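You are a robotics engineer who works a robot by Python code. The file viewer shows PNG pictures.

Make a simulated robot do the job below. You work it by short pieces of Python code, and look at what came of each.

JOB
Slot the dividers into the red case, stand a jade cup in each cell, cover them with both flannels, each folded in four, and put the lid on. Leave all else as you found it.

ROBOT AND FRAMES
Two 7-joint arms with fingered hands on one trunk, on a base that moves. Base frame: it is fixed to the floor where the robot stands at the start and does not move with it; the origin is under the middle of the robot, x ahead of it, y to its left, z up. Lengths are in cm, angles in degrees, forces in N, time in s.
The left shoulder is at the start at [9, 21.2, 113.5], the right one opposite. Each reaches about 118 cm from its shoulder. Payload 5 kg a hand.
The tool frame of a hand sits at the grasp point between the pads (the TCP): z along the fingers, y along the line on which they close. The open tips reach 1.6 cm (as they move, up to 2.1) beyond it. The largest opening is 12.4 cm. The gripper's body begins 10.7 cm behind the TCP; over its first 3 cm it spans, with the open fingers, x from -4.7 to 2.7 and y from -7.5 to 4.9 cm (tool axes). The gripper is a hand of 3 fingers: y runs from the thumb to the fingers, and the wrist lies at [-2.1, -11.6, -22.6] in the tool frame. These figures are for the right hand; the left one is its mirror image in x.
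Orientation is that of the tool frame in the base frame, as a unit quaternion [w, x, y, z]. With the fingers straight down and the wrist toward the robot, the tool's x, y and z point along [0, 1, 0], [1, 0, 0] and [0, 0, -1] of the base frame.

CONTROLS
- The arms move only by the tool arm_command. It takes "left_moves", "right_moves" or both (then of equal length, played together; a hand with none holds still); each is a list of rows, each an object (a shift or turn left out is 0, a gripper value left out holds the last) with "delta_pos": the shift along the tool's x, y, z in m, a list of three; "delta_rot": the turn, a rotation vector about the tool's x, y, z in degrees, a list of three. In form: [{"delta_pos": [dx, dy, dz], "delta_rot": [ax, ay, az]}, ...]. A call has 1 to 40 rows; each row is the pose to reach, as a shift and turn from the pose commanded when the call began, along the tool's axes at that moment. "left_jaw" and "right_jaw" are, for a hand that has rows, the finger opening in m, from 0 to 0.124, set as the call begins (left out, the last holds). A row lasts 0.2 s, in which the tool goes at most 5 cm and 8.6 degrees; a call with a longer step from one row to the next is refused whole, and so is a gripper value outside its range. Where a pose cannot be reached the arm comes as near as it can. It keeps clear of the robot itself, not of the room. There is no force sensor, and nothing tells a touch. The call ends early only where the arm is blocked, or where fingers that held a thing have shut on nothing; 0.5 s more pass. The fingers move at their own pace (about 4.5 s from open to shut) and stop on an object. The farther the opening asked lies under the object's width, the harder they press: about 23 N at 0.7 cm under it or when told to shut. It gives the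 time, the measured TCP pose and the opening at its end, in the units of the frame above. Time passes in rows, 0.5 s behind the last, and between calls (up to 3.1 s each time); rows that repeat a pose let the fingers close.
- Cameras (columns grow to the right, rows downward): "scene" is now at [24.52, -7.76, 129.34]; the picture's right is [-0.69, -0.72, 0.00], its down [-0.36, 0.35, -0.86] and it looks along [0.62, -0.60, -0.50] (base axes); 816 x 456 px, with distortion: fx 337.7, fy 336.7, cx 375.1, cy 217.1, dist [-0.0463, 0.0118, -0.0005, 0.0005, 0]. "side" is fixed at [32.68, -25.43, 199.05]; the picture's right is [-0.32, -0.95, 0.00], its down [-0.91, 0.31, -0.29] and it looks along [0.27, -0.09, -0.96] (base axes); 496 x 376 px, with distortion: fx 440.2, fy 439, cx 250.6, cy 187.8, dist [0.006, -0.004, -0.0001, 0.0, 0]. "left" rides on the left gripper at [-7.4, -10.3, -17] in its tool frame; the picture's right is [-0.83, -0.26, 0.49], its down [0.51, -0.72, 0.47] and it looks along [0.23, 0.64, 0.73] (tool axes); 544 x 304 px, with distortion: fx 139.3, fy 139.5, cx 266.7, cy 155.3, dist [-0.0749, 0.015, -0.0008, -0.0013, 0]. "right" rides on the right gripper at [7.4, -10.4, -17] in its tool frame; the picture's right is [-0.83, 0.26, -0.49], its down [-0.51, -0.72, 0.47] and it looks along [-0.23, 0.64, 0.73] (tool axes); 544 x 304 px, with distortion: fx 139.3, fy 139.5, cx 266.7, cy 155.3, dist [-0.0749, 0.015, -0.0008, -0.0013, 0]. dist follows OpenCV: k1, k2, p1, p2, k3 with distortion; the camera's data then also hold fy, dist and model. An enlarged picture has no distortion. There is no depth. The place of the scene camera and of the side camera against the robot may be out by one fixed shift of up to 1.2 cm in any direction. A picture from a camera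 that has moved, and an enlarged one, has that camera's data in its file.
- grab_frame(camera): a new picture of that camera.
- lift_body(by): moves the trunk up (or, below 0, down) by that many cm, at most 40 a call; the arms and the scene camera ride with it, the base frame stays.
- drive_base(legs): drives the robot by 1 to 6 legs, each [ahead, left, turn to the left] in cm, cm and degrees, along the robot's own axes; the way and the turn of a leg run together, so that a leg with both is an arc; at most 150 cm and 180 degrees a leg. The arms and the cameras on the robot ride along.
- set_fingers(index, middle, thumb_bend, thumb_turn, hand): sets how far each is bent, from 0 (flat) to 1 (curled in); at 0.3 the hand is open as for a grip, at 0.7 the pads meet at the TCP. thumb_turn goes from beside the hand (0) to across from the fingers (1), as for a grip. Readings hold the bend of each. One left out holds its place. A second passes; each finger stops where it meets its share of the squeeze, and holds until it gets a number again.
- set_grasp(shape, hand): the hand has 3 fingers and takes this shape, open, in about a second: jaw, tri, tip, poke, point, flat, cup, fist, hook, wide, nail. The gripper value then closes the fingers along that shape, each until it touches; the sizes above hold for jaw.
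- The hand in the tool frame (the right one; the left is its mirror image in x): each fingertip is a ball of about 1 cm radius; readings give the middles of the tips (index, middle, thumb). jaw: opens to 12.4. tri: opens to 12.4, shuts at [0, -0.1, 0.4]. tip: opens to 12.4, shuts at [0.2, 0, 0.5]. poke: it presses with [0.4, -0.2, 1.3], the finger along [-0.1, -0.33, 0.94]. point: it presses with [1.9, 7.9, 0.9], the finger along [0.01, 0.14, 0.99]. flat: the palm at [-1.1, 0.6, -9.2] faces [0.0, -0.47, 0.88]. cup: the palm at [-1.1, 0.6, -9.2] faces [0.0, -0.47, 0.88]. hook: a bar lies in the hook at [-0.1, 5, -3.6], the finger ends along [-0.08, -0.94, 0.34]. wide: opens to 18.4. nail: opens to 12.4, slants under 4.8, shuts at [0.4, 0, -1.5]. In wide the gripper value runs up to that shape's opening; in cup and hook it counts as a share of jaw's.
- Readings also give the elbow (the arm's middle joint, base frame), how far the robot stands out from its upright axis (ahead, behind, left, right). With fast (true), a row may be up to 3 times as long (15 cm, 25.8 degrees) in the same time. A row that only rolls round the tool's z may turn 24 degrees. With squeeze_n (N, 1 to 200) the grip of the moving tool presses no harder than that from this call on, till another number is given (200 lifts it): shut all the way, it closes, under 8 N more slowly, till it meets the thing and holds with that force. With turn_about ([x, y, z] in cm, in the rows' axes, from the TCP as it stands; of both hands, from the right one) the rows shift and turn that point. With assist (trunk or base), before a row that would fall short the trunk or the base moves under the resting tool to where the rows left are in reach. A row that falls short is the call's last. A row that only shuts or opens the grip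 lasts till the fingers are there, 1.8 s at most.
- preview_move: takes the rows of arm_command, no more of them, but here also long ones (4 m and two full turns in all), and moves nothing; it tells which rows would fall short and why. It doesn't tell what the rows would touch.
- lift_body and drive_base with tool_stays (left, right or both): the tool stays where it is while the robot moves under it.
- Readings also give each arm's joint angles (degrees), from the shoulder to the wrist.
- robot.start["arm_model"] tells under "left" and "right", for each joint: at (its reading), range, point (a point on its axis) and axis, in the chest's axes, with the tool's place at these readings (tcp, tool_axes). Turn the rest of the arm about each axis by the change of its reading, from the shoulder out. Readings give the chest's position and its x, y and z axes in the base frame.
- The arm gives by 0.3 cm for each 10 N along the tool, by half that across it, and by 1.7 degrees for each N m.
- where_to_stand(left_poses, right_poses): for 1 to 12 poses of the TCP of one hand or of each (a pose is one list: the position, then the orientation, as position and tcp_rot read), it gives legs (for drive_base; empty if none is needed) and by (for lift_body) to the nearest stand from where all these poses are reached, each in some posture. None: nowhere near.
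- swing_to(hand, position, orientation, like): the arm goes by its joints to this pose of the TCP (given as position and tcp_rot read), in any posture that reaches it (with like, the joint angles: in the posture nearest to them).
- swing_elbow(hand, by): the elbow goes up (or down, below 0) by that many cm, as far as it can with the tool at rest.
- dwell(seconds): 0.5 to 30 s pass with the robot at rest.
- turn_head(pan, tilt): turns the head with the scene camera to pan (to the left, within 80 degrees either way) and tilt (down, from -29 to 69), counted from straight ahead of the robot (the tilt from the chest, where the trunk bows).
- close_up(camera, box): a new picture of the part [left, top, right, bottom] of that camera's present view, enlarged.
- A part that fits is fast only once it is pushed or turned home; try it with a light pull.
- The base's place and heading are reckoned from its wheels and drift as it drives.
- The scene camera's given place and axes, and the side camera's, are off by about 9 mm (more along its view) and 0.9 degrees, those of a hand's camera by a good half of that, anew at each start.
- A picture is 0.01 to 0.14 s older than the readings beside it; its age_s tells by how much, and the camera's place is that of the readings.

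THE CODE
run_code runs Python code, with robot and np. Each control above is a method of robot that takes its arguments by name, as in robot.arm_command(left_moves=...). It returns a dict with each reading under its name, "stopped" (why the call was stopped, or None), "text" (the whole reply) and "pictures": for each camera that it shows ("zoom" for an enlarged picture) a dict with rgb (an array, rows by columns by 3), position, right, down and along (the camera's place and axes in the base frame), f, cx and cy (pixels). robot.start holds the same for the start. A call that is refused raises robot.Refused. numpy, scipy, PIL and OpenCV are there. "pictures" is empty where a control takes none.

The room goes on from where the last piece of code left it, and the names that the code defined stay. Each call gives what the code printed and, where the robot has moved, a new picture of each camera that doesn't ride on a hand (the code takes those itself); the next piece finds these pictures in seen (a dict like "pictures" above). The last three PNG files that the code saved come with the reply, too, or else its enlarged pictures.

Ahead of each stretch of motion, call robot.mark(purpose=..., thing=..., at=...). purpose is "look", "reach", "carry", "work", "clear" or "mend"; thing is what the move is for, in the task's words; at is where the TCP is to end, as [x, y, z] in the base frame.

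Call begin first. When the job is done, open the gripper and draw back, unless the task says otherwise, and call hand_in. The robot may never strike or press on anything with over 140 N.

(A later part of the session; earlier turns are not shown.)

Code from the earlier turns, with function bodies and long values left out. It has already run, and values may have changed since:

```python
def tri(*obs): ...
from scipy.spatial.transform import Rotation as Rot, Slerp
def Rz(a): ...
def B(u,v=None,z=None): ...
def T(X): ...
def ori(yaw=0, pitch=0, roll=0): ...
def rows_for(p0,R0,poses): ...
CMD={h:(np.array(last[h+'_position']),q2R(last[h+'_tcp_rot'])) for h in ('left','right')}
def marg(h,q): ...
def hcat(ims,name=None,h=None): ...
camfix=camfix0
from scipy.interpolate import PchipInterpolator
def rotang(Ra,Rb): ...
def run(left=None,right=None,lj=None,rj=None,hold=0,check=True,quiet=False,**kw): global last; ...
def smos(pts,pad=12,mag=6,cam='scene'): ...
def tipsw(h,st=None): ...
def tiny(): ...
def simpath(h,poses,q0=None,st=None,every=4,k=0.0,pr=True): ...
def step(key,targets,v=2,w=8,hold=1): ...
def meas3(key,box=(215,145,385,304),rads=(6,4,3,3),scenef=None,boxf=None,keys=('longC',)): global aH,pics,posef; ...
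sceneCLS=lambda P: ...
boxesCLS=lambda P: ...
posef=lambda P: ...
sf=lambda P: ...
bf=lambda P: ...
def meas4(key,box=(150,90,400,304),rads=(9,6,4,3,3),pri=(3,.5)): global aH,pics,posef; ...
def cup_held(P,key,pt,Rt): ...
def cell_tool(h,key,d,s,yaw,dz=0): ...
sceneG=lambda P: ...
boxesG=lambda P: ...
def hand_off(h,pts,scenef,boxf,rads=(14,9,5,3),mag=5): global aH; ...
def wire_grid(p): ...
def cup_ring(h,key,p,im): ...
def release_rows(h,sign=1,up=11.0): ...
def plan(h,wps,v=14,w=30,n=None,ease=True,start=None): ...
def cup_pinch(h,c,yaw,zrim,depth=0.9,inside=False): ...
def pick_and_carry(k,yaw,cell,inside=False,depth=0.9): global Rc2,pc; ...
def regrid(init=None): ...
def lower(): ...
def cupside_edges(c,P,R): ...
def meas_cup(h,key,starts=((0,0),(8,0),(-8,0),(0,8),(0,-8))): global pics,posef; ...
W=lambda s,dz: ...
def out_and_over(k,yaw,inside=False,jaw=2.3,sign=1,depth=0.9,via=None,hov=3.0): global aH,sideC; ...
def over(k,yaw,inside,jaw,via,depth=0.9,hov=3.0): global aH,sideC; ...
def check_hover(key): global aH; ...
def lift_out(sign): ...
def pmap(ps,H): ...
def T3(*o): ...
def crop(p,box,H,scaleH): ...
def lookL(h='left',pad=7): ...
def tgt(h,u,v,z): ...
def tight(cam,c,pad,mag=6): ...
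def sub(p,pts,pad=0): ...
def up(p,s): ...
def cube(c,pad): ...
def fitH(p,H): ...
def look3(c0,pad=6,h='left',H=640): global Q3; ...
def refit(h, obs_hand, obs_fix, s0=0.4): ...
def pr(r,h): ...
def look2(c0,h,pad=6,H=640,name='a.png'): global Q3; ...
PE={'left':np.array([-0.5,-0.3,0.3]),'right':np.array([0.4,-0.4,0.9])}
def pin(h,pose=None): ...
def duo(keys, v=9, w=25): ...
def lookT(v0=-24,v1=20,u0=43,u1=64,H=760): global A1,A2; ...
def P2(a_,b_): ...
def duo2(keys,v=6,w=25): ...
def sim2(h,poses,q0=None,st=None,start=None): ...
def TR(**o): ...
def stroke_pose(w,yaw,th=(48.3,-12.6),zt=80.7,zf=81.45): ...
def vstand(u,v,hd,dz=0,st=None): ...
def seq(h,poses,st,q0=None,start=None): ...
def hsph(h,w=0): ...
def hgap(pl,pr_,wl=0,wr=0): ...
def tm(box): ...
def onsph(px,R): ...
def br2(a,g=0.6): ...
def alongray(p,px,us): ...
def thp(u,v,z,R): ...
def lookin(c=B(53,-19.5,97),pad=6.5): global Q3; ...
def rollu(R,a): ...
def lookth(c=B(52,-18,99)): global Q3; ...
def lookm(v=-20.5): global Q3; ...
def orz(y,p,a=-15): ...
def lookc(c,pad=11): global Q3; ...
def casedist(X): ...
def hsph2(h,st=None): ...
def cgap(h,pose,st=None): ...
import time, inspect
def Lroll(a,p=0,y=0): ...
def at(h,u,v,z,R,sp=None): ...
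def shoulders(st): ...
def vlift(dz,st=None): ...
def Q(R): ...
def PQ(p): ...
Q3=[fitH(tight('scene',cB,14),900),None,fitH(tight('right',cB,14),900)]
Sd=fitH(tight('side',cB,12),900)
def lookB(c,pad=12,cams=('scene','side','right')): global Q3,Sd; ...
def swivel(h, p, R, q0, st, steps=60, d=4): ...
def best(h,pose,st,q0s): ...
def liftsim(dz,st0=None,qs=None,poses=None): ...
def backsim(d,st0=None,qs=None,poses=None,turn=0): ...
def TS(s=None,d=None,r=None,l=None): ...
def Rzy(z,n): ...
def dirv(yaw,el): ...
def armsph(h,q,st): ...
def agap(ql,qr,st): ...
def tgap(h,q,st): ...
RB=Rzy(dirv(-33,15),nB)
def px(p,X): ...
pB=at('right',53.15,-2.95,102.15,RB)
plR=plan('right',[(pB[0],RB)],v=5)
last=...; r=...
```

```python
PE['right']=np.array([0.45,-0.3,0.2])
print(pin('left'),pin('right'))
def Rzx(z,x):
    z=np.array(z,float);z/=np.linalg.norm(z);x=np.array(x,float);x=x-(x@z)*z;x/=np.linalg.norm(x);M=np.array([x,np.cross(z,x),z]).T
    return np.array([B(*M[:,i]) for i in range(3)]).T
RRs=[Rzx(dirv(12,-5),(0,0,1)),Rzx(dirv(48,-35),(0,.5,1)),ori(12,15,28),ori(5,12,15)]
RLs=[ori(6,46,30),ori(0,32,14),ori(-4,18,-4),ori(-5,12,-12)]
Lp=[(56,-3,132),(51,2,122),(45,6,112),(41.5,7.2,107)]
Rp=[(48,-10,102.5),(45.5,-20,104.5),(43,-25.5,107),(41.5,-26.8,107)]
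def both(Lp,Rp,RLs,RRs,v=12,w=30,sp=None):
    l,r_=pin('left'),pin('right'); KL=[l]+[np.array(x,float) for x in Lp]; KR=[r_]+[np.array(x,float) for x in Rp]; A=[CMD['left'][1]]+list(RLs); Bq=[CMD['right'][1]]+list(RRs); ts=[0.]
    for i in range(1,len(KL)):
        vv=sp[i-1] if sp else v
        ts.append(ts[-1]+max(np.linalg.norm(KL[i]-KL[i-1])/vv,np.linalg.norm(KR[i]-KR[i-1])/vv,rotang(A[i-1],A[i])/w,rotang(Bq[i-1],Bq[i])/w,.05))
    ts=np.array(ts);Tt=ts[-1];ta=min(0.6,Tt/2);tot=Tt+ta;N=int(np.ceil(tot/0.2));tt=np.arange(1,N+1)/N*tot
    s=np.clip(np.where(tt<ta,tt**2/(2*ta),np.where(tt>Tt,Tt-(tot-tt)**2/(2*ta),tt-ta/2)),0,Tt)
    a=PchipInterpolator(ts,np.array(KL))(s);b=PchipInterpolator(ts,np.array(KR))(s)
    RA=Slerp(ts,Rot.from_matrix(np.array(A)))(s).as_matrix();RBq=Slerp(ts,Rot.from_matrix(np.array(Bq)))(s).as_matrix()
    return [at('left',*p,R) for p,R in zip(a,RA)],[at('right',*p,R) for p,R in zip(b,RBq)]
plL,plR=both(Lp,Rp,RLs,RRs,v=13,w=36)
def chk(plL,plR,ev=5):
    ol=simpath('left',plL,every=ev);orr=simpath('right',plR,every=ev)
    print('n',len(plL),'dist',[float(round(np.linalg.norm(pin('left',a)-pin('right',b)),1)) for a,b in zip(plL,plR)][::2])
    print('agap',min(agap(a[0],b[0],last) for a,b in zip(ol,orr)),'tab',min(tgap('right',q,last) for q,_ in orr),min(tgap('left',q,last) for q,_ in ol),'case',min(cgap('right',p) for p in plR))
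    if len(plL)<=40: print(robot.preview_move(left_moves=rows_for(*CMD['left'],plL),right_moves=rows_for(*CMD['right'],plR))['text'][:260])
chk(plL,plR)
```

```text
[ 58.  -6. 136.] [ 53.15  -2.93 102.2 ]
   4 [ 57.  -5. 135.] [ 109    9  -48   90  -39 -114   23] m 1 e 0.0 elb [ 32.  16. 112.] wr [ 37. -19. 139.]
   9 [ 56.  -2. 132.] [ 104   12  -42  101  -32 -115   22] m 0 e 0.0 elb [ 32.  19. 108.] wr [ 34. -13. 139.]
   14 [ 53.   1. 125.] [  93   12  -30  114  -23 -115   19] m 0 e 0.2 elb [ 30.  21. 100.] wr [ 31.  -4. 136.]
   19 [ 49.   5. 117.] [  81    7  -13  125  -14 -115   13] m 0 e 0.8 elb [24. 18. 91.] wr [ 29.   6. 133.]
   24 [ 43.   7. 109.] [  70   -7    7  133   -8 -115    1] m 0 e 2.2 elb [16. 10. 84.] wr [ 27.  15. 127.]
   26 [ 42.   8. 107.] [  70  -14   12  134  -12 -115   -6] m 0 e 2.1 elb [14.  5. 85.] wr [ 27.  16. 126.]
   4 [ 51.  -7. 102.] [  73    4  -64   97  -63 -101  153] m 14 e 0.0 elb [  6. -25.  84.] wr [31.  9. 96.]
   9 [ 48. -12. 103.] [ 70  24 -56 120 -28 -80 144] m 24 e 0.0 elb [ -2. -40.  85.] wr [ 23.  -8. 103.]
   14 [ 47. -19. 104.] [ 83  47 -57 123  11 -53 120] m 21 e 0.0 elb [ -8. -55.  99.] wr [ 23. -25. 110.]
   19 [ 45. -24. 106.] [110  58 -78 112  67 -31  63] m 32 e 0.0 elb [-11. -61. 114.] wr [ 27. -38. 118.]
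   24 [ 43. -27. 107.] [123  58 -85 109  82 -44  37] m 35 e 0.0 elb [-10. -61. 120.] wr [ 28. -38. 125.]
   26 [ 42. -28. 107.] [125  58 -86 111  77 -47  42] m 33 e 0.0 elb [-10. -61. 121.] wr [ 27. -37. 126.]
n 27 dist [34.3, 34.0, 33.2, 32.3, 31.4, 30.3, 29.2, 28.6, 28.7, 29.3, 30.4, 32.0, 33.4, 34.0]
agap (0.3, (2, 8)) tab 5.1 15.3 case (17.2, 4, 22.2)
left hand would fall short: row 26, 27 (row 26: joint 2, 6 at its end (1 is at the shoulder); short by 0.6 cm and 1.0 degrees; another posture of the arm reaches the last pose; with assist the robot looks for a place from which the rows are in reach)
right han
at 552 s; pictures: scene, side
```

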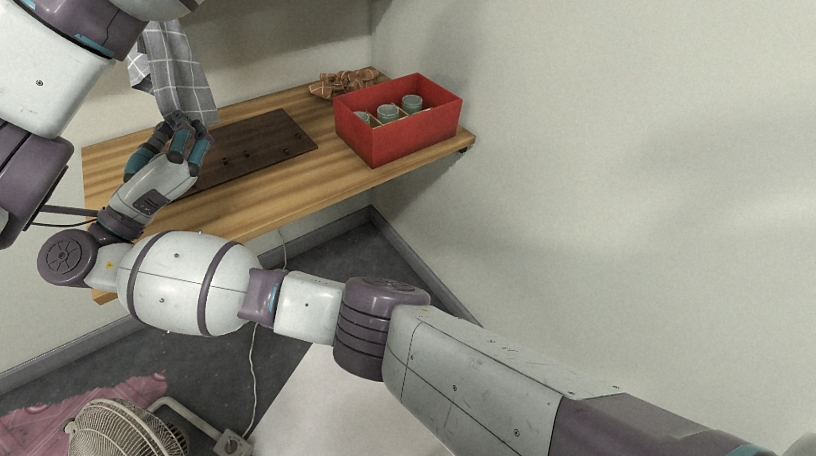

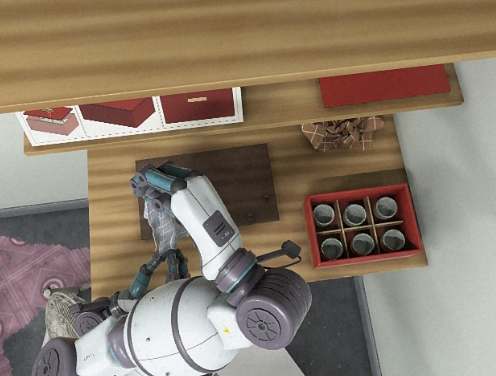

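```python
rs=np.random.RandomState(0); res=[]
Lp=[(56,-3,132),(52,2,122),(46,6,112),(41.5,7.2,107)]
Rp=[(48.5,-10,102.5),(46.5,-20,104.5),(44,-25.5,107),(41.5,-26.8,107)]
t0=time.time()
while time.time()-t0<25:
    Ls=[(rs.uniform(-25,10),rs.uniform(30,65),rs.uniform(5,40)),(rs.uniform(-50,5),rs.uniform(0,60),rs.uniform(-25,35)),(rs.uniform(-45,5),rs.uniform(-5,45),rs.uniform(-25,25)),(rs.uniform(-25,0),rs.uniform(5,20),rs.uniform(-15,5))]
    pl=plan('left',[at('left',*p,ori(*o)) for p,o in zip(Lp,Ls)],v=20,w=40); o=simpath('left',pl,pr=False)
    m=[marg('left',q) for q,_ in o]; res.append((min(m[-6:])+.3*np.mean(m),np.round(Ls),o[-1][0].round(),T(o[-1][1][3]).round()))
res.sort(key=lambda x:-x[0]); print(len(res))
for x in res[:6]: print(round(x[0],1),x[1].tolist(),x[2],x[3])
RRs=[Rzx(dirv(-8,-5),(0,.5,1)),ori(0,68,0)@Rz(28),ori(0,42,0),ori(3,22,0)]
pl=plan('right',[at('right',*p,R) for p,R in zip(Rp,RRs)],v=13,w=36); o=simpath('right',pl,every=4)
```

```text
1047
21.1 [[8.0, 60.0, 15.0], [-26.0, 55.0, -18.0], [-42.0, 4.0, -14.0], [-21.0, 5.0, -1.0]] [ 90.  52. -38. 129.  53. -98.  51.] [ 23.  52. 105.]
20.3 [[5.0, 57.0, 18.0], [-41.0, 51.0, -4.0], [-40.0, 20.0, -23.0], [-21.0, 7.0, -5.0]] [ 81.  48. -28. 129.  52. -98.  48.] [ 22.  50. 100.]
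17.1 [[3.0, 53.0, 25.0], [-7.0, 57.0, -23.0], [-38.0, 33.0, -21.0], [-12.0, 8.0, -10.0]] [ 80.  49. -28. 131.  48. -99.  57.] [ 22.  51. 100.]
17.0 [[-20.0, 60.0, 27.0], [-31.0, 51.0, 18.0], [-24.0, 13.0, -15.0], [-21.0, 12.0, -8.0]] [  72.   39.  -15.  131.   44. -102.   40.] [21. 45. 93.]
16.8 [[10.0, 62.0, 9.0], [-49.0, 54.0, 7.0], [-35.0, 29.0, 7.0], [-22.0, 9.0, -14.0]] [ 76.  52. -23. 129.  57. -88.  49.] [20. 53. 99.]
16.5 [[8.0, 62.0, 10.0], [-45.0, 49.0, 29.0], [-20.0, 30.0, -22.0], [-20.0, 7.0, -3.0]] [  81.   45.  -27.  130.   48. -103.   47.] [23. 48. 99.]
   3 [ 50.  -8. 102.] [  75    6  -68   95  -68 -104  143] m 11 e 0.0 elb [  6. -27.  85.] wr [32.  8. 94.]
   7 [ 48. -15. 103.] [ 76  25 -67 115 -50 -89 125] m 26 e 0.0 elb [  1. -41.  89.] wr [25. -6. 98.]
   11 [ 47. -21. 105.] [ 85  43 -69 123 -32 -71 108] m 21 e 0.0 elb [ -5. -53.  98.] wr [ 21. -18. 104.]
   15 [ 45. -26. 107.] [102  55 -74 126   4 -56  82] m 18 e 0.0 elb [ -9. -60. 110.] wr [ 21. -27. 114.]
   19 [ 42. -28. 108.] [118  57 -80 121  45 -56  57] m 23 e 0.0 elb [ -9. -60. 118.] wr [ 23. -31. 124.]
   20 [ 42. -28. 108.] [118  57 -80 121  48 -57  55] m 23 e 0.0 elb [ -9. -60. 118.] wr [ 23. -31. 124.]
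at 552 s; pictures: none, as the robot has not moved
```

```python
bestL=[(8,60,15),(-26,55,-18),(-38,12,-16),(-18,8,-5)]
res=[];t0=time.time()
while time.time()-t0<25:
    Ls=[(rs.uniform(-30,20),rs.uniform(60,100),rs.uniform(10,90)),(rs.uniform(-30,30),rs.uniform(25,95),rs.uniform(-20,70)),(rs.uniform(-25,25),rs.uniform(10,70),rs.uniform(-20,40)),(rs.uniform(-10,15),rs.uniform(8,30),rs.uniform(-15,15))]
    pl=plan('right',[at('right',*p,orz(*o)) for p,o in zip(Rp,Ls)],v=20,w=40); o=simpath('right',pl,pr=False)
    m=[marg('right',q) for q,_ in o]; ev=min(T(P[3])[1] for _,P in o)
    res.append((min(ev,-48)+.2*min(m[-8:])-0.2*len(pl),np.round(Ls),o[-1][0].round(),T(o[-1][1][3]).round(),round(ev),len(pl)))
res.sort(key=lambda x:-x[0]); print(len(res))
for x in res[:8]: print(round(x[0],1),x[1].tolist(),x[2],x[3],x[4:])
```

```text
1319
-49.3 [[-7.0, 61.0, 84.0], [-20.0, 28.0, 46.0], [16.0, 34.0, 15.0], [-3.0, 29.0, 5.0]] [ 74.  33. -26. 126.  24. -83.  36.] [ -4. -48.  91.] (-48, 25)
-49.4 [[-19.0, 87.0, 59.0], [-24.0, 38.0, 54.0], [22.0, 36.0, 36.0], [-10.0, 20.0, 10.0]] [ 81.  31. -32. 122.  22. -99.  46.] [  0. -47.  95.] (-47, 23)
-49.9 [[-23.0, 83.0, 53.0], [-17.0, 34.0, 63.0], [-19.0, 28.0, 13.0], [8.0, 14.0, -14.0]] [ 79.  27. -18. 113.  51. -92.   2.] [  1. -45.  93.] (-45, 26)
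-50.0 [[-16.0, 64.0, 20.0], [-8.0, 26.0, 64.0], [1.0, 33.0, 36.0], [8.0, 15.0, 3.0]] [ 79.  29. -22. 116.  42. -93.  19.] [  0. -46.  93.] (-46, 29)
-50.4 [[15.0, 67.0, 82.0], [-29.0, 33.0, 46.0], [22.0, 23.0, 26.0], [-6.0, 16.0, -6.0]] [ 79.  27. -23. 118.  34. -96.  23.] [  1. -45.  93.] (-45, 27)
-51.1 [[-9.0, 71.0, 62.0], [-22.0, 29.0, 60.0], [-20.0, 17.0, -17.0], [14.0, 20.0, -5.0]] [ 73.  15.  -6. 115.  42. -97.  -6.] [  3. -37.  87.] (-37, 27)
-51.4 [[-10.0, 99.0, 34.0], [-9.0, 26.0, 62.0], [12.0, 25.0, 8.0], [-7.0, 11.0, 6.0]] [  84.   29.  -30.  117.   32. -102.   38.] [  2. -47.  96.] (-48, 30)
-52.0 [[2.0, 64.0, 71.0], [-14.0, 25.0, 51.0], [7.0, 15.0, -18.0], [6.0, 11.0, 7.0]] [ 87.  36. -33. 115.  45. -92.  32.] [ -0. -51.  99.] (-51, 29)
at 552 s; pictures: none, as the robot has not moved
```

```python
RLs=[ori(*o) for o in bestL]; RRs=[orz(-12,70,70),orz(-18,30,52),orz(6,28,18),orz(2,22,0)]
Lp=[(56,-3,133),(52,2,123),(46,6,112),(41.5,7.2,107)]
Rp=[(48.5,-10,102.5),(46.5,-21,104.5),(44,-25.5,107),(41.5,-26.8,107)]
plL,plR=both(Lp,Rp,RLs,RRs,v=13,w=38)
chk(plL,plR,4)
```

```text
3 [ 57.  -4. 135.] [ 107   11  -47   96  -39 -110   28] m 5 e 0.0 elb [ 32.  18. 110.] wr [ 35. -17. 138.]
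   7 [ 56.  -2. 133.] [ 97  18 -40 113 -28 -99  35] m 16 e 0.0 elb [ 31.  25. 103.] wr [ 31.  -6. 134.]
   11 [ 54.   0. 128.] [ 83  28 -23 125   3 -79  37] m 19 e 0.0 elb [27. 35. 96.] wr [ 31.   9. 131.]
   15 [ 52.   3. 123.] [ 71  41 -12 123  41 -53  31] m 21 e 0.0 elb [20. 47. 93.] wr [ 35.  21. 126.]
   19 [ 50.   5. 117.] [ 77  48 -17 120  60 -69  29] m 24 e 0.0 elb [21. 51. 99.] wr [ 37.  23. 129.]
   23 [ 46.   7. 111.] [ 82  50 -24 120  66 -84  35] m 24 e 0.0 elb [ 22.  52. 101.] wr [ 37.  21. 130.]
   27 [ 42.   8. 107.] [ 83  50 -31 130  50 -97  52] m 14 e 0.0 elb [ 22.  51. 102.] wr [ 30.  16. 128.]
   3 [ 51.  -7. 102.] [  75    0  -65   91  -67 -109  141] m 6 e 0.0 elb [  8. -22.  86.] wr [34. 11. 97.]
   7 [ 48. -12. 103.] [  73    8  -56  111  -44 -106  117] m 9 e 0.0 elb [  5. -29.  85.] wr [ 28.   2. 106.]
   11 [ 47. -18. 104.] [  77   11  -48  114  -28 -113   98] m 2 e 0.0 elb [  6. -32.  88.] wr [ 28.  -4. 114.]
   15 [ 46. -22. 105.] [  78    8  -36  113  -23 -115   74] m 0 e 0.7 elb [  8. -30.  88.] wr [ 30.  -9. 120.]
   19 [ 46. -25. 107.] [ 75  19 -30 121   0 -99  56] m 16 e 0.0 elb [  3. -39.  88.] wr [ 25. -19. 121.]
   23 [ 44. -27. 108.] [ 75  29 -25 121  26 -85  35] m 23 e 0.0 elb [ -2. -46.  91.] wr [ 24. -28. 123.]
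   27 [ 42. -28. 108.] [ 77  33 -25 121  37 -85  26] m 23 e 0.0 elb [ -3. -48.  93.] wr [ 23. -30. 124.]
n 28 dist [34.2, 33.7, 33.0, 32.2, 31.3, 30.6, 30.1, 30.0, 30.0, 30.2, 30.8, 31.9, 33.1, 33.9]
agap (-1.8, (4, 8)) tab 5.2 18.0 case (17.6, 4, 39.4)
every row is in reach
left fingertips at the last pose, as now bent (base frame): [[42.6, -2.3, 107.5], [44.0, -0.3, 107.0], [41.7, -0.8, 106.6]]
right fingertips at the last pose, as now bent (base frame): [[36.0, -35.0, 107.8], [35.7, -37.4, 107.7], [34.5, -
at 552 s; pictures: scene, side
```

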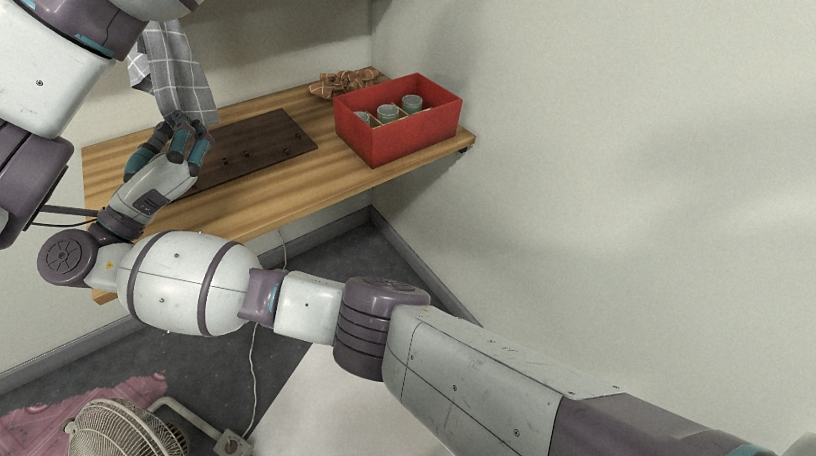

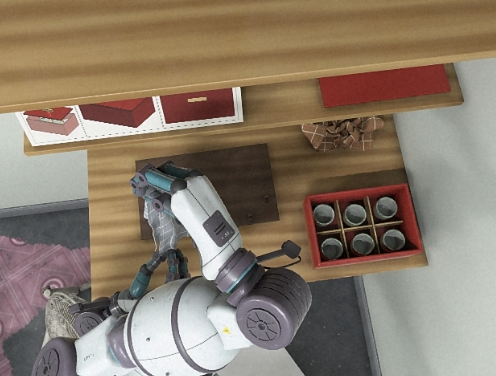

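```python
res=[];t0=time.time()
Lp=[(57,-5,133.5),(54,0,126),(47,5,114),(41.5,7.2,107)]
Rp=[(49,-11,102.5),(46.5,-21,104),(44,-25.5,106.5),(41.5,-26.8,107)]
RLs=[ori(9,56,28),ori(-15,57,-8),ori(-38,20,-16),ori(-18,8,-5)]
while time.time()-t0<40:
    Ls=[(rs.uniform(-15,15),rs.uniform(70,105),rs.uniform(50,100)),(rs.uniform(-20,25),rs.uniform(25,70),rs.uniform(20,80)),(rs.uniform(-25,20),rs.uniform(10,45),rs.uniform(-10,50)),(rs.uniform(-10,12),rs.uniform(12,30),rs.uniform(-12,12))]
    a,b=both(Lp,Rp,RLs,[orz(*o) for o in Ls],v=20,w=60); ol=simpath('left',a,pr=False); o=simpath('right',b,pr=False)
    g=min(agap(x[0],y[0],last)[0] for x,y in zip(ol[:12],o[:12]))
    m=[marg('right',q) for q,_ in o]; ev=min(T(P[3])[1] for _,P in o)
    res.append((min(ev,-50)+.2*min(m[4:])-0.2*len(a)+2*min(g,4),np.round(Ls),o[-1][0].round(),T(o[-1][1][3]).round(),round(ev),len(a),g))
res.sort(key=lambda x:-x[0]); print(len(res))
for x in res[:6]: print(round(x[0],1),x[1].tolist(),x[2],x[3],x[4:])
plL,plR=both(Lp,Rp,RLs,[orz(*o) for o in res[0][1]],v=13,w=38); chk(plL,plR,6)
```

```text
1188
-47.3 [[-14.0, 95.0, 51.0], [-14.0, 62.0, 25.0], [-10.0, 15.0, 30.0], [-9.0, 15.0, 11.0]] [ 94.  40. -47. 119.  36. -95.  58.] [ -1. -53. 104.] (-53, 17, 4.6)
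-47.7 [[-13.0, 85.0, 50.0], [-20.0, 48.0, 54.0], [1.0, 11.0, 38.0], [1.0, 24.0, 9.0]] [ 79.  36. -30. 123.  30. -86.  40.] [ -3. -50.  95.] (-50, 18, 2.7)
-47.8 [[-9.0, 101.0, 57.0], [-7.0, 35.0, 78.0], [5.0, 27.0, 32.0], [-6.0, 14.0, 1.0]] [ 81.  27. -25. 118.  32. -99.  30.] [  2. -45.  94.] (-45, 19, 3.0)
-47.8 [[9.0, 99.0, 53.0], [-18.0, 45.0, 77.0], [7.0, 20.0, 41.0], [10.0, 28.0, -2.0]] [ 72.  33. -19. 121.  43. -76.  15.] [ -5. -48.  90.] (-48, 22, 3.3)
-47.9 [[-14.0, 103.0, 53.0], [-17.0, 49.0, 70.0], [-12.0, 31.0, 31.0], [-3.0, 22.0, -2.0]] [ 83.  39. -34. 122.  37. -83.  36.] [ -4. -52.  98.] (-52, 18, 4.3)
-48.6 [[-7.0, 85.0, 52.0], [20.0, 40.0, 72.0], [-20.0, 23.0, -6.0], [-9.0, 16.0, 4.0]] [ 98.  44. -52. 120.  39. -88.  56.] [ -2. -55. 107.] (-55, 18, 3.1)
   5 [ 57.  -4. 134.] [ 105   12  -47   99  -38 -109   30] m 6 e 0.0 elb [ 32.  19. 108.] wr [ 34. -16. 136.]
   11 [ 55.  -0. 128.] [ 84  26 -25 124  -1 -79  36] m 20 e 0.0 elb [27. 33. 95.] wr [ 31.   7. 131.]
   17 [ 50.   4. 118.] [ 78  40 -13 121  53 -78  28] m 23 e 0.0 elb [23. 46. 96.] wr [ 36.  21. 131.]
   23 [ 42.   8. 107.] [  79   44  -24  130   48 -101   47] m 14 e 0.0 elb [22. 48. 98.] wr [ 30.  16. 128.]
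   24 [ 42.   8. 107.] [  79   44  -24  130   47 -103   48] m 12 e 0.0 elb [22. 48. 98.] wr [ 30.  16. 128.]
   5 [ 49. -13. 103.] [ 77  18 -72 102 -68 -97 134] m 18 e 0.0 elb [  4. -36.  88.] wr [29. -0. 92.]
   11 [ 47. -21. 104.] [ 82  33 -69 120 -39 -89 104] m 24 e 0.0 elb [ -1. -47.  94.] wr [ 23. -11. 102.]
   17 [ 45. -26. 106.] [  93   35  -54  120   13 -102   79] m 13 e 0.0 elb [  3. -50. 102.] wr [ 26. -18. 121.]
   23 [ 42. -28. 108.] [ 95  40 -48 119  35 -96  59] m 19 e 0.0 elb [ -0. -53. 104.] wr [ 25. -25. 126.]
   24 [ 42. -28. 108.] [ 95  41 -48 120  35 -95  58] m 20 e 0.0 elb [ -1. -54. 104.] wr [ 25. -25. 126.]
n 25 dist [34.2, 33.5, 32.8, 32.1, 31.6, 31.4, 31.3, 31.0, 30.7, 31.2, 32.3, 33.5, 34.0]
agap (4.6, (2, 8)) tab 4.8 17.6 case (17.2, 4, 38.5)
every row is in reach
left fingertips at the last pose, as now bent (base frame): [[42.6, -2.3, 107.5], [44.0, -0.3, 107.0], [41.7, -0.8, 106.6]]
right fingertips at the last pose, as now bent (base frame): [[36.1, -35.3, 107.8], [35.0, -37.4, 107.5], [34.5, -
at 552 s; pictures: scene, side
```

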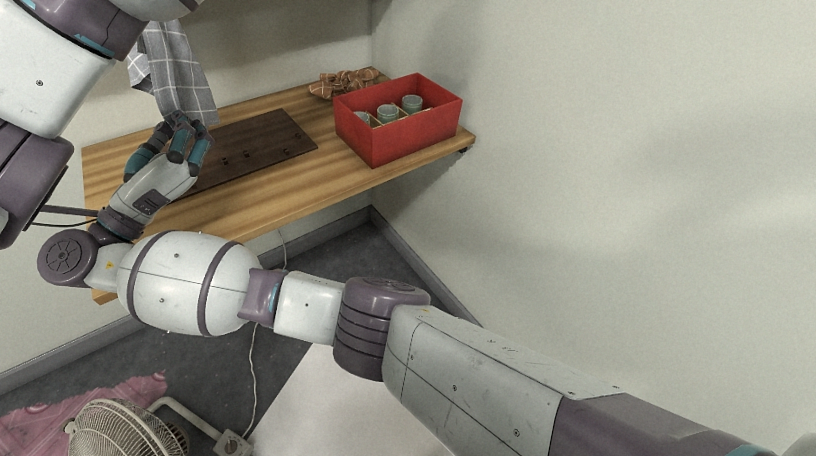

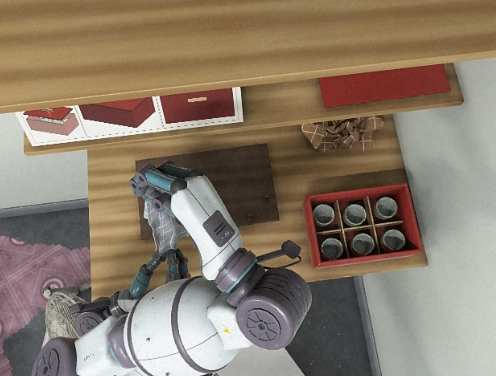

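```python
RRs=[orz(-9,100,57),orz(-7,36,76),orz(5,27,32),orz(0,18,0)]
plL,plR=both(Lp,Rp,RLs,RRs,v=13,w=38)
ol=simpath('left',plL,pr=False);o=simpath('right',plR,pr=False)
g=min(agap(x[0],y[0],last)[0] for x,y in zip(ol,o)); ev=min(T(P[3])[1] for _,P in o); print(len(plL),g,ev)
if g>2 and ev>-51:
    robot.mark(purpose='work',thing='grey flannel',at=[float(x) for x in plR[-1][0]])
    r=run(left=plL,right=plR,hold=1)
    for _ in range(12): robot.grab_frame(camera='side')
    def lookH(c=B(42,-10,95),pad=22):
        global Q3,Sd
        Q3=[fitH(tight('scene',c,pad),1000),None,None]; Sd=fitH(tight('side',c,pad),1000)
        hcat([br2(Q3[0]['rgb'],.8)],'a.png');hcat([br2(Sd['rgb'],.8)],'b.png')
    lookH()
```

```text
27 3.1 -48.59559794169598
t 557.9 None
left T [ 42.14   7.59 107.16] err [-0.05 -0.04  0.  ] 0.4 open 0.27 q [  78   44  -24  130   46 -103   47] elb [22. 48. 97.]
  tips [[-0.78, 0.11, -0.21], [1.5, 0.48, 0.05], [0.04, -1.27, 0.41]] [0.74, 0.72, 0.69, 1.0]
right T [ 42.17 -27.65 107.62] err [0.   0.02 0.04] 0.3 open 0.33 q [ 78  28 -22 119  34 -93  23] elb [  0. -45.  92.]
  tips [[0.87, 0.19, -0.18], [-1.49, 0.45, 0.09], [0.03, -1.31, 0.42]] [0.73, 0.72, 0.7, 1.0]
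at 560 s; pictures: scene, side, a.png, b.png
```

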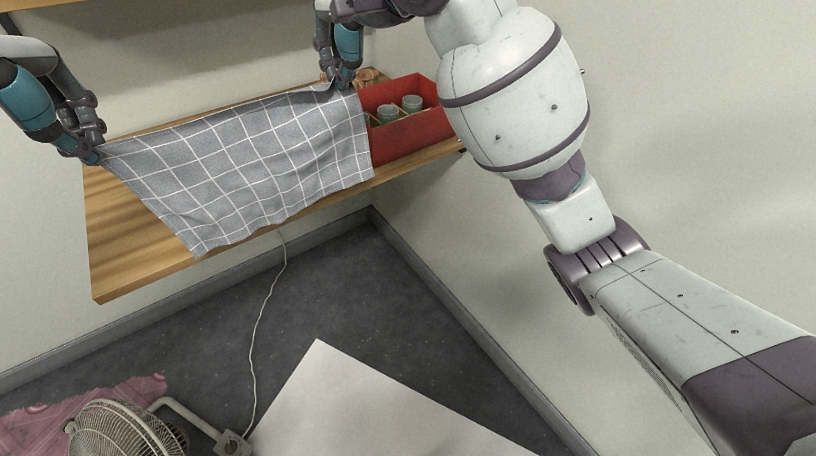

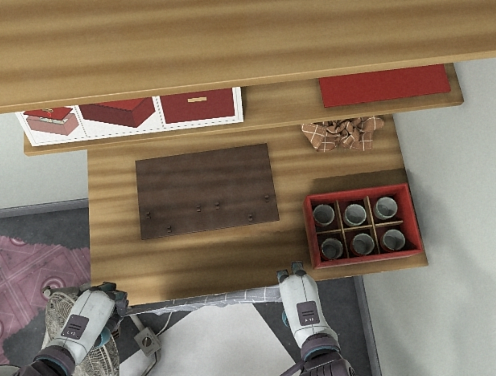

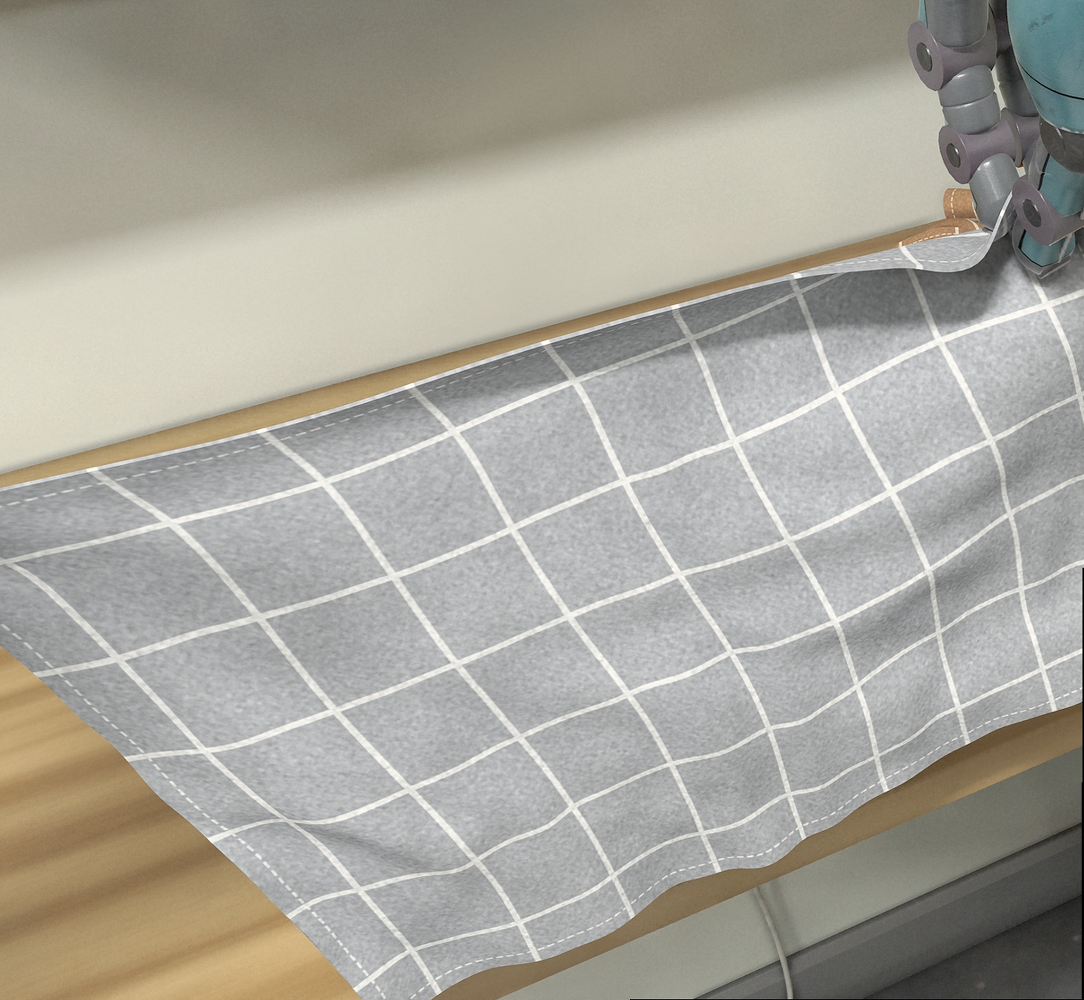

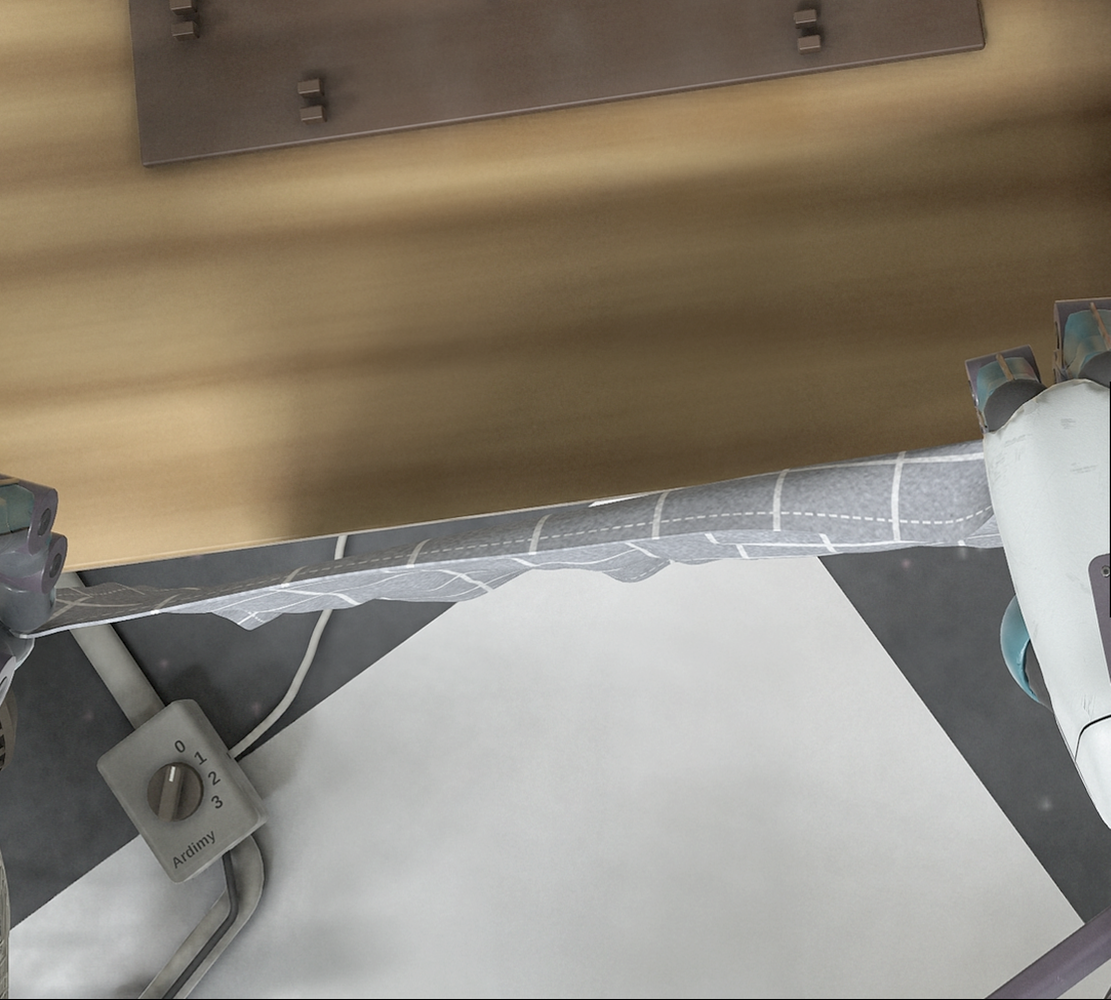

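```python
area=[B(42,10,109),B(42,-31,109),B(42,10,80),B(42,-31,80)]
A1=smos(area,6,3);A1=sub(A1,area,15);A1=up(A1,1600/A1['rgb'].shape[1]);hcat([br2(A1['rgb'],.8)],'a.png')
pl_=fitH(tight('left',B(42,5,104),8),800);pr2=fitH(tight('right',B(42,-25,104),8),800)
hcat([br2(pl_['rgb'],.8)],'b.png');hcat([br2(pr2['rgb'],.8)],'c.png')
```

```text
at 560 s; pictures: a.png, b.png, c.png
```

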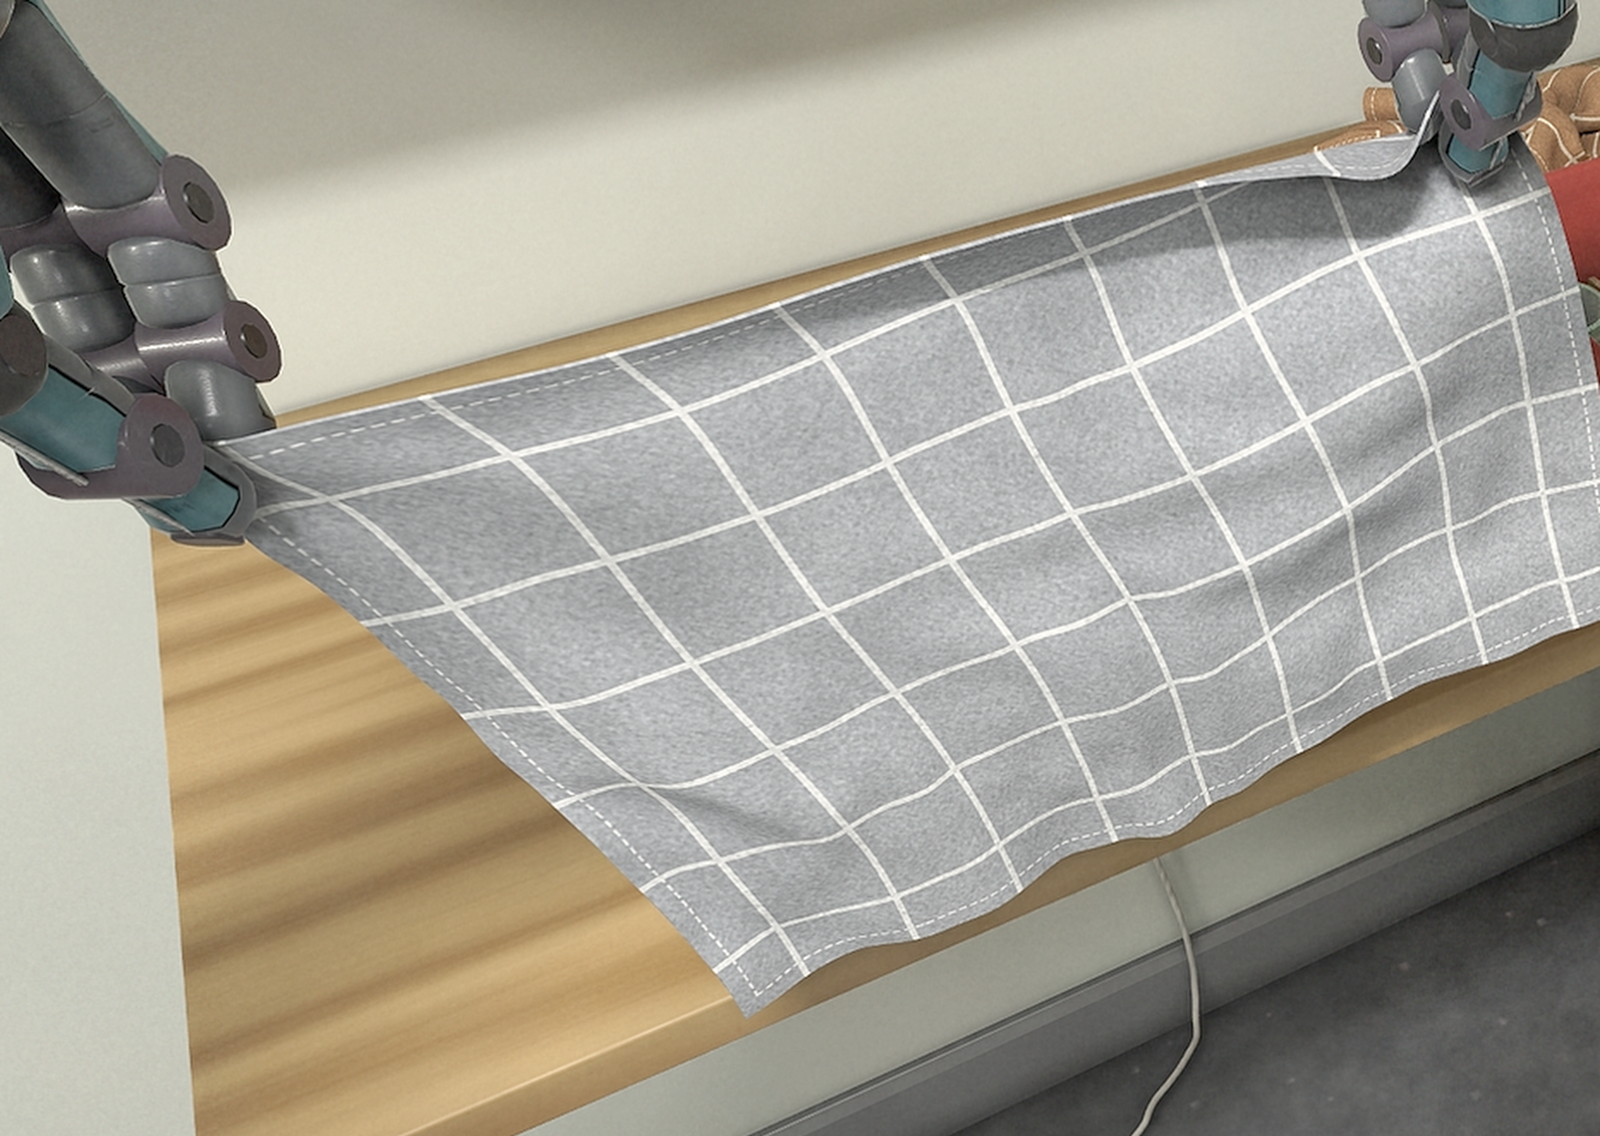

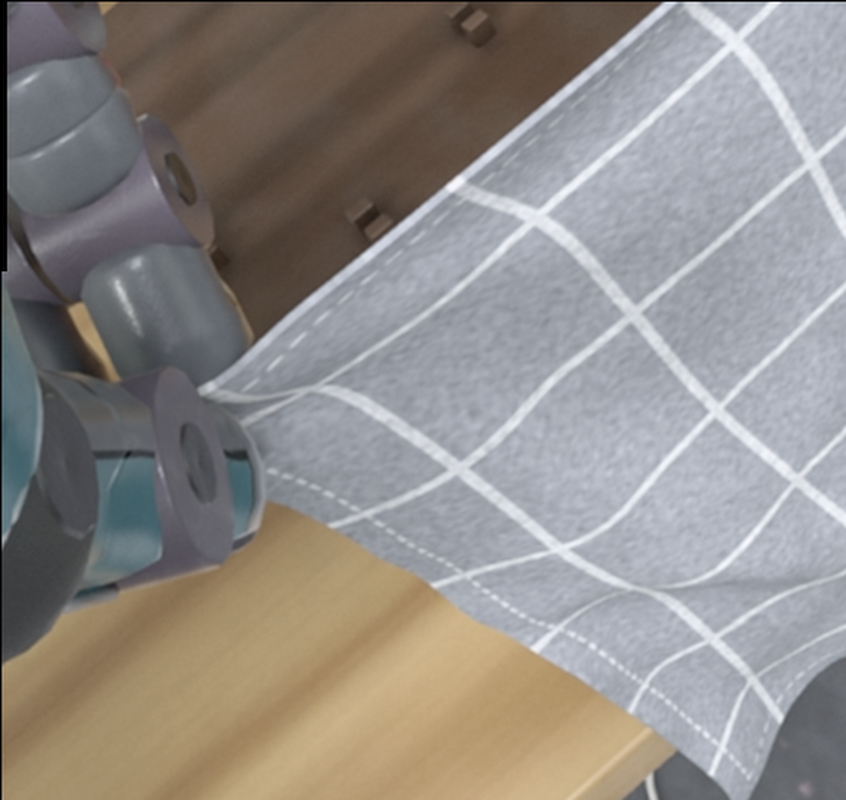

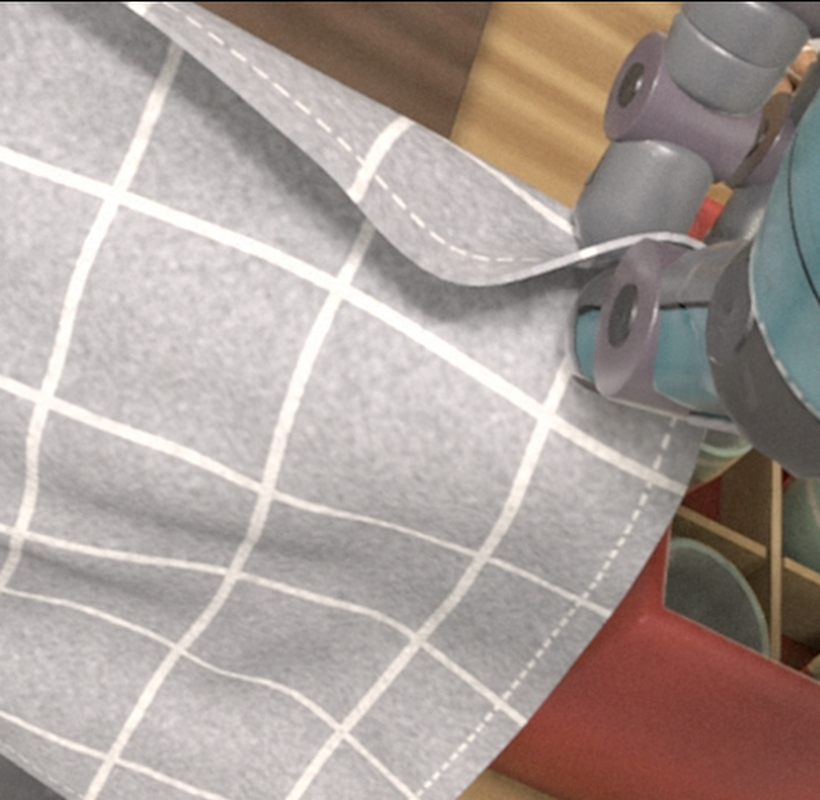

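```python
a=camfix(A1)
print('BL',T(tri((a,747,1018),(camfix(pl_),735,812))[0]).round(1),alongray(a,(747,1018),[41.5,42.5]))
for nm,s_,o_,p_ in [('L x(1,1)',(331,498),(322,388),pl_),('L x(1,2)',(454,606),(460,468),pl_),('L x(1,6)',(776,929),(752,679),pl_),('L top2',(425,398),(455,185),pl_),('R x(9,2)',(1480,217),(547,416),pr2),('R x(9,5)',(1544,492),(343,729),pr2),('R x(8,2)',(1360,255),(342,288),pr2),('R top8',(1335,175),(355,196),pr2),('R x(7,2)',(1246,312),(119,195),pr2)]:
    X,e=tri((a,*s_),(camfix(p_),*o_)); print(nm,T(X).round(1),e)
print('bottom 9',alongray(a,(1578,627),[41.5,42.5]),'bottom5',alongray(a,(1208,803),[41.5,42.5]))
print(pin('left'),pin('right'))
```

```text
BL [40.2  4.2 83.4] [array([41.5,  4.3, 82. ]), array([42.5,  4.5, 81. ])]
L x(1,1) [ 40.7   5.6 105.9] [0.06, 0.06]
L x(1,2) [ 40.8   4.7 102. ] [0.07, 0.07]
L x(1,6) [41.2  2.  85.8] [0.04, 0.04]
L top2 [ 40.4   2.6 107.9] [0.09, 0.09]
R x(9,2) [ 39.8 -26.6 104.7] [0.02, 0.02]
R x(9,5) [ 40.  -28.7  92.8] [0.03, 0.03]
R x(8,2) [ 41.  -22.8 103.9] [0.09, 0.09]
R top8 [ 39.4 -21.7 107.5] [0.14, 0.14]
R x(7,2) [ 41.6 -19.  102.7] [0.12, 0.12]
bottom 9 [array([ 41.5, -30.9,  83.8]), array([ 42.5, -31.5,  82.8])] bottom5 [array([ 41.5, -13.6,  82.8]), array([ 42.5, -13.8,  81.8])]
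[ 41.5   7.2 107. ] [ 41.5 -26.8 107. ]
at 560 s; pictures: none, as the robot has not moved
```

```python
RLd=ori(-12,12,-3); RRd=ori(2,16,0)
vL,vR=8.0,-25.7
Lp=[(41.3,7.6,103.2),(43.5,vL,102.0),(51,vL,102.0),(56,vL,97.2),(60,vL,93.0)]
Rp=[(41.3,-26.2,101.3),(43.5,vR,100.0),(51,vR,100.0),(56,vR,95.2),(60,vR,91.0)]
plL,plR=both(Lp,Rp,[ori(-17,9,-5),ori(-15,10,-4),RLd,RLd,RLd],[ori(0,18,0),RRd,RRd,RRd,RRd],sp=[6,5,7,7,7])
ol=simpath('left',plL,every=7);o=simpath('right',plR,every=7);print(len(plL),min(cgap('right',p) for p in plR))
robot.mark(purpose='work',thing='grey flannel',at=[float(x) for x in plR[-1][0]])
r=run(left=plL,right=plR)
if r:
    for _ in range(6): robot.grab_frame(camera='side')
    lookT(-32,12,43,64)
```

```text
6 [ 42.   8. 103.] [ 73  45 -24 132  42 -99  48] m 12 e 0.0 elb [20. 49. 95.] wr [ 29.  16. 123.]
   13 [ 51.   8. 102.] [ 75  43 -27 121  34 -94  45] m 21 e 0.0 elb [21. 47. 96.] wr [ 36.  15. 122.]
   20 [58.  8. 96.] [ 73  42 -29 111  31 -83  41] m 32 e 0.0 elb [21. 46. 94.] wr [ 43.  15. 115.]
   24 [61.  8. 93.] [ 73  41 -30 106  30 -79  39] m 36 e 0.0 elb [21. 46. 93.] wr [ 46.  15. 113.]
   6 [ 42. -27. 101.] [ 71  28 -23 120  32 -88  23] m 24 e 0.0 elb [ -3. -45.  88.] wr [ 24. -29. 119.]
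   13 [ 51. -27. 101.] [ 78  23 -27 105  31 -83  18] m 32 e 0.0 elb [  2. -42.  91.] wr [ 34. -29. 119.]
   20 [ 58. -27.  94.] [ 78  19 -29  92  28 -73  14] m 42 e 0.0 elb [  4. -39.  90.] wr [ 41. -29. 113.]
   24 [ 61. -27.  92.] [ 78  18 -30  87  27 -69  13] m 41 e 0.0 elb [  5. -38.  90.] wr [ 43. -29. 110.]
25 (8.0, 4, 33.0)
t 565.0 None
left T [60.62  8.4  93.2 ] err [-0.01 -0.06  0.01] 0.1 open 0.27 q [ 73  40 -30 106  30 -79  39] elb [21. 46. 93.]
  tips [[-0.78, 0.11, -0.21], [1.5, 0.48, 0.05], [0.04, -1.27, 0.41]] [0.74, 0.72, 0.69, 1.0]
right T [ 60.66 -26.55  91.5 ] err [-0.04  0.01 -0.07] 0.1 open 0.33 q [ 78  17 -30  87  27 -69  13] elb [  5. -38.  90.]
  tips [[0.87, 0.19, -0.18], [-1.49, 0.45, 0.09], [0.03, -1.31, 0.42]] [0.73, 0.72, 0.7, 1.0]
at 566 s; pictures: scene, side, a.png, b.png
```

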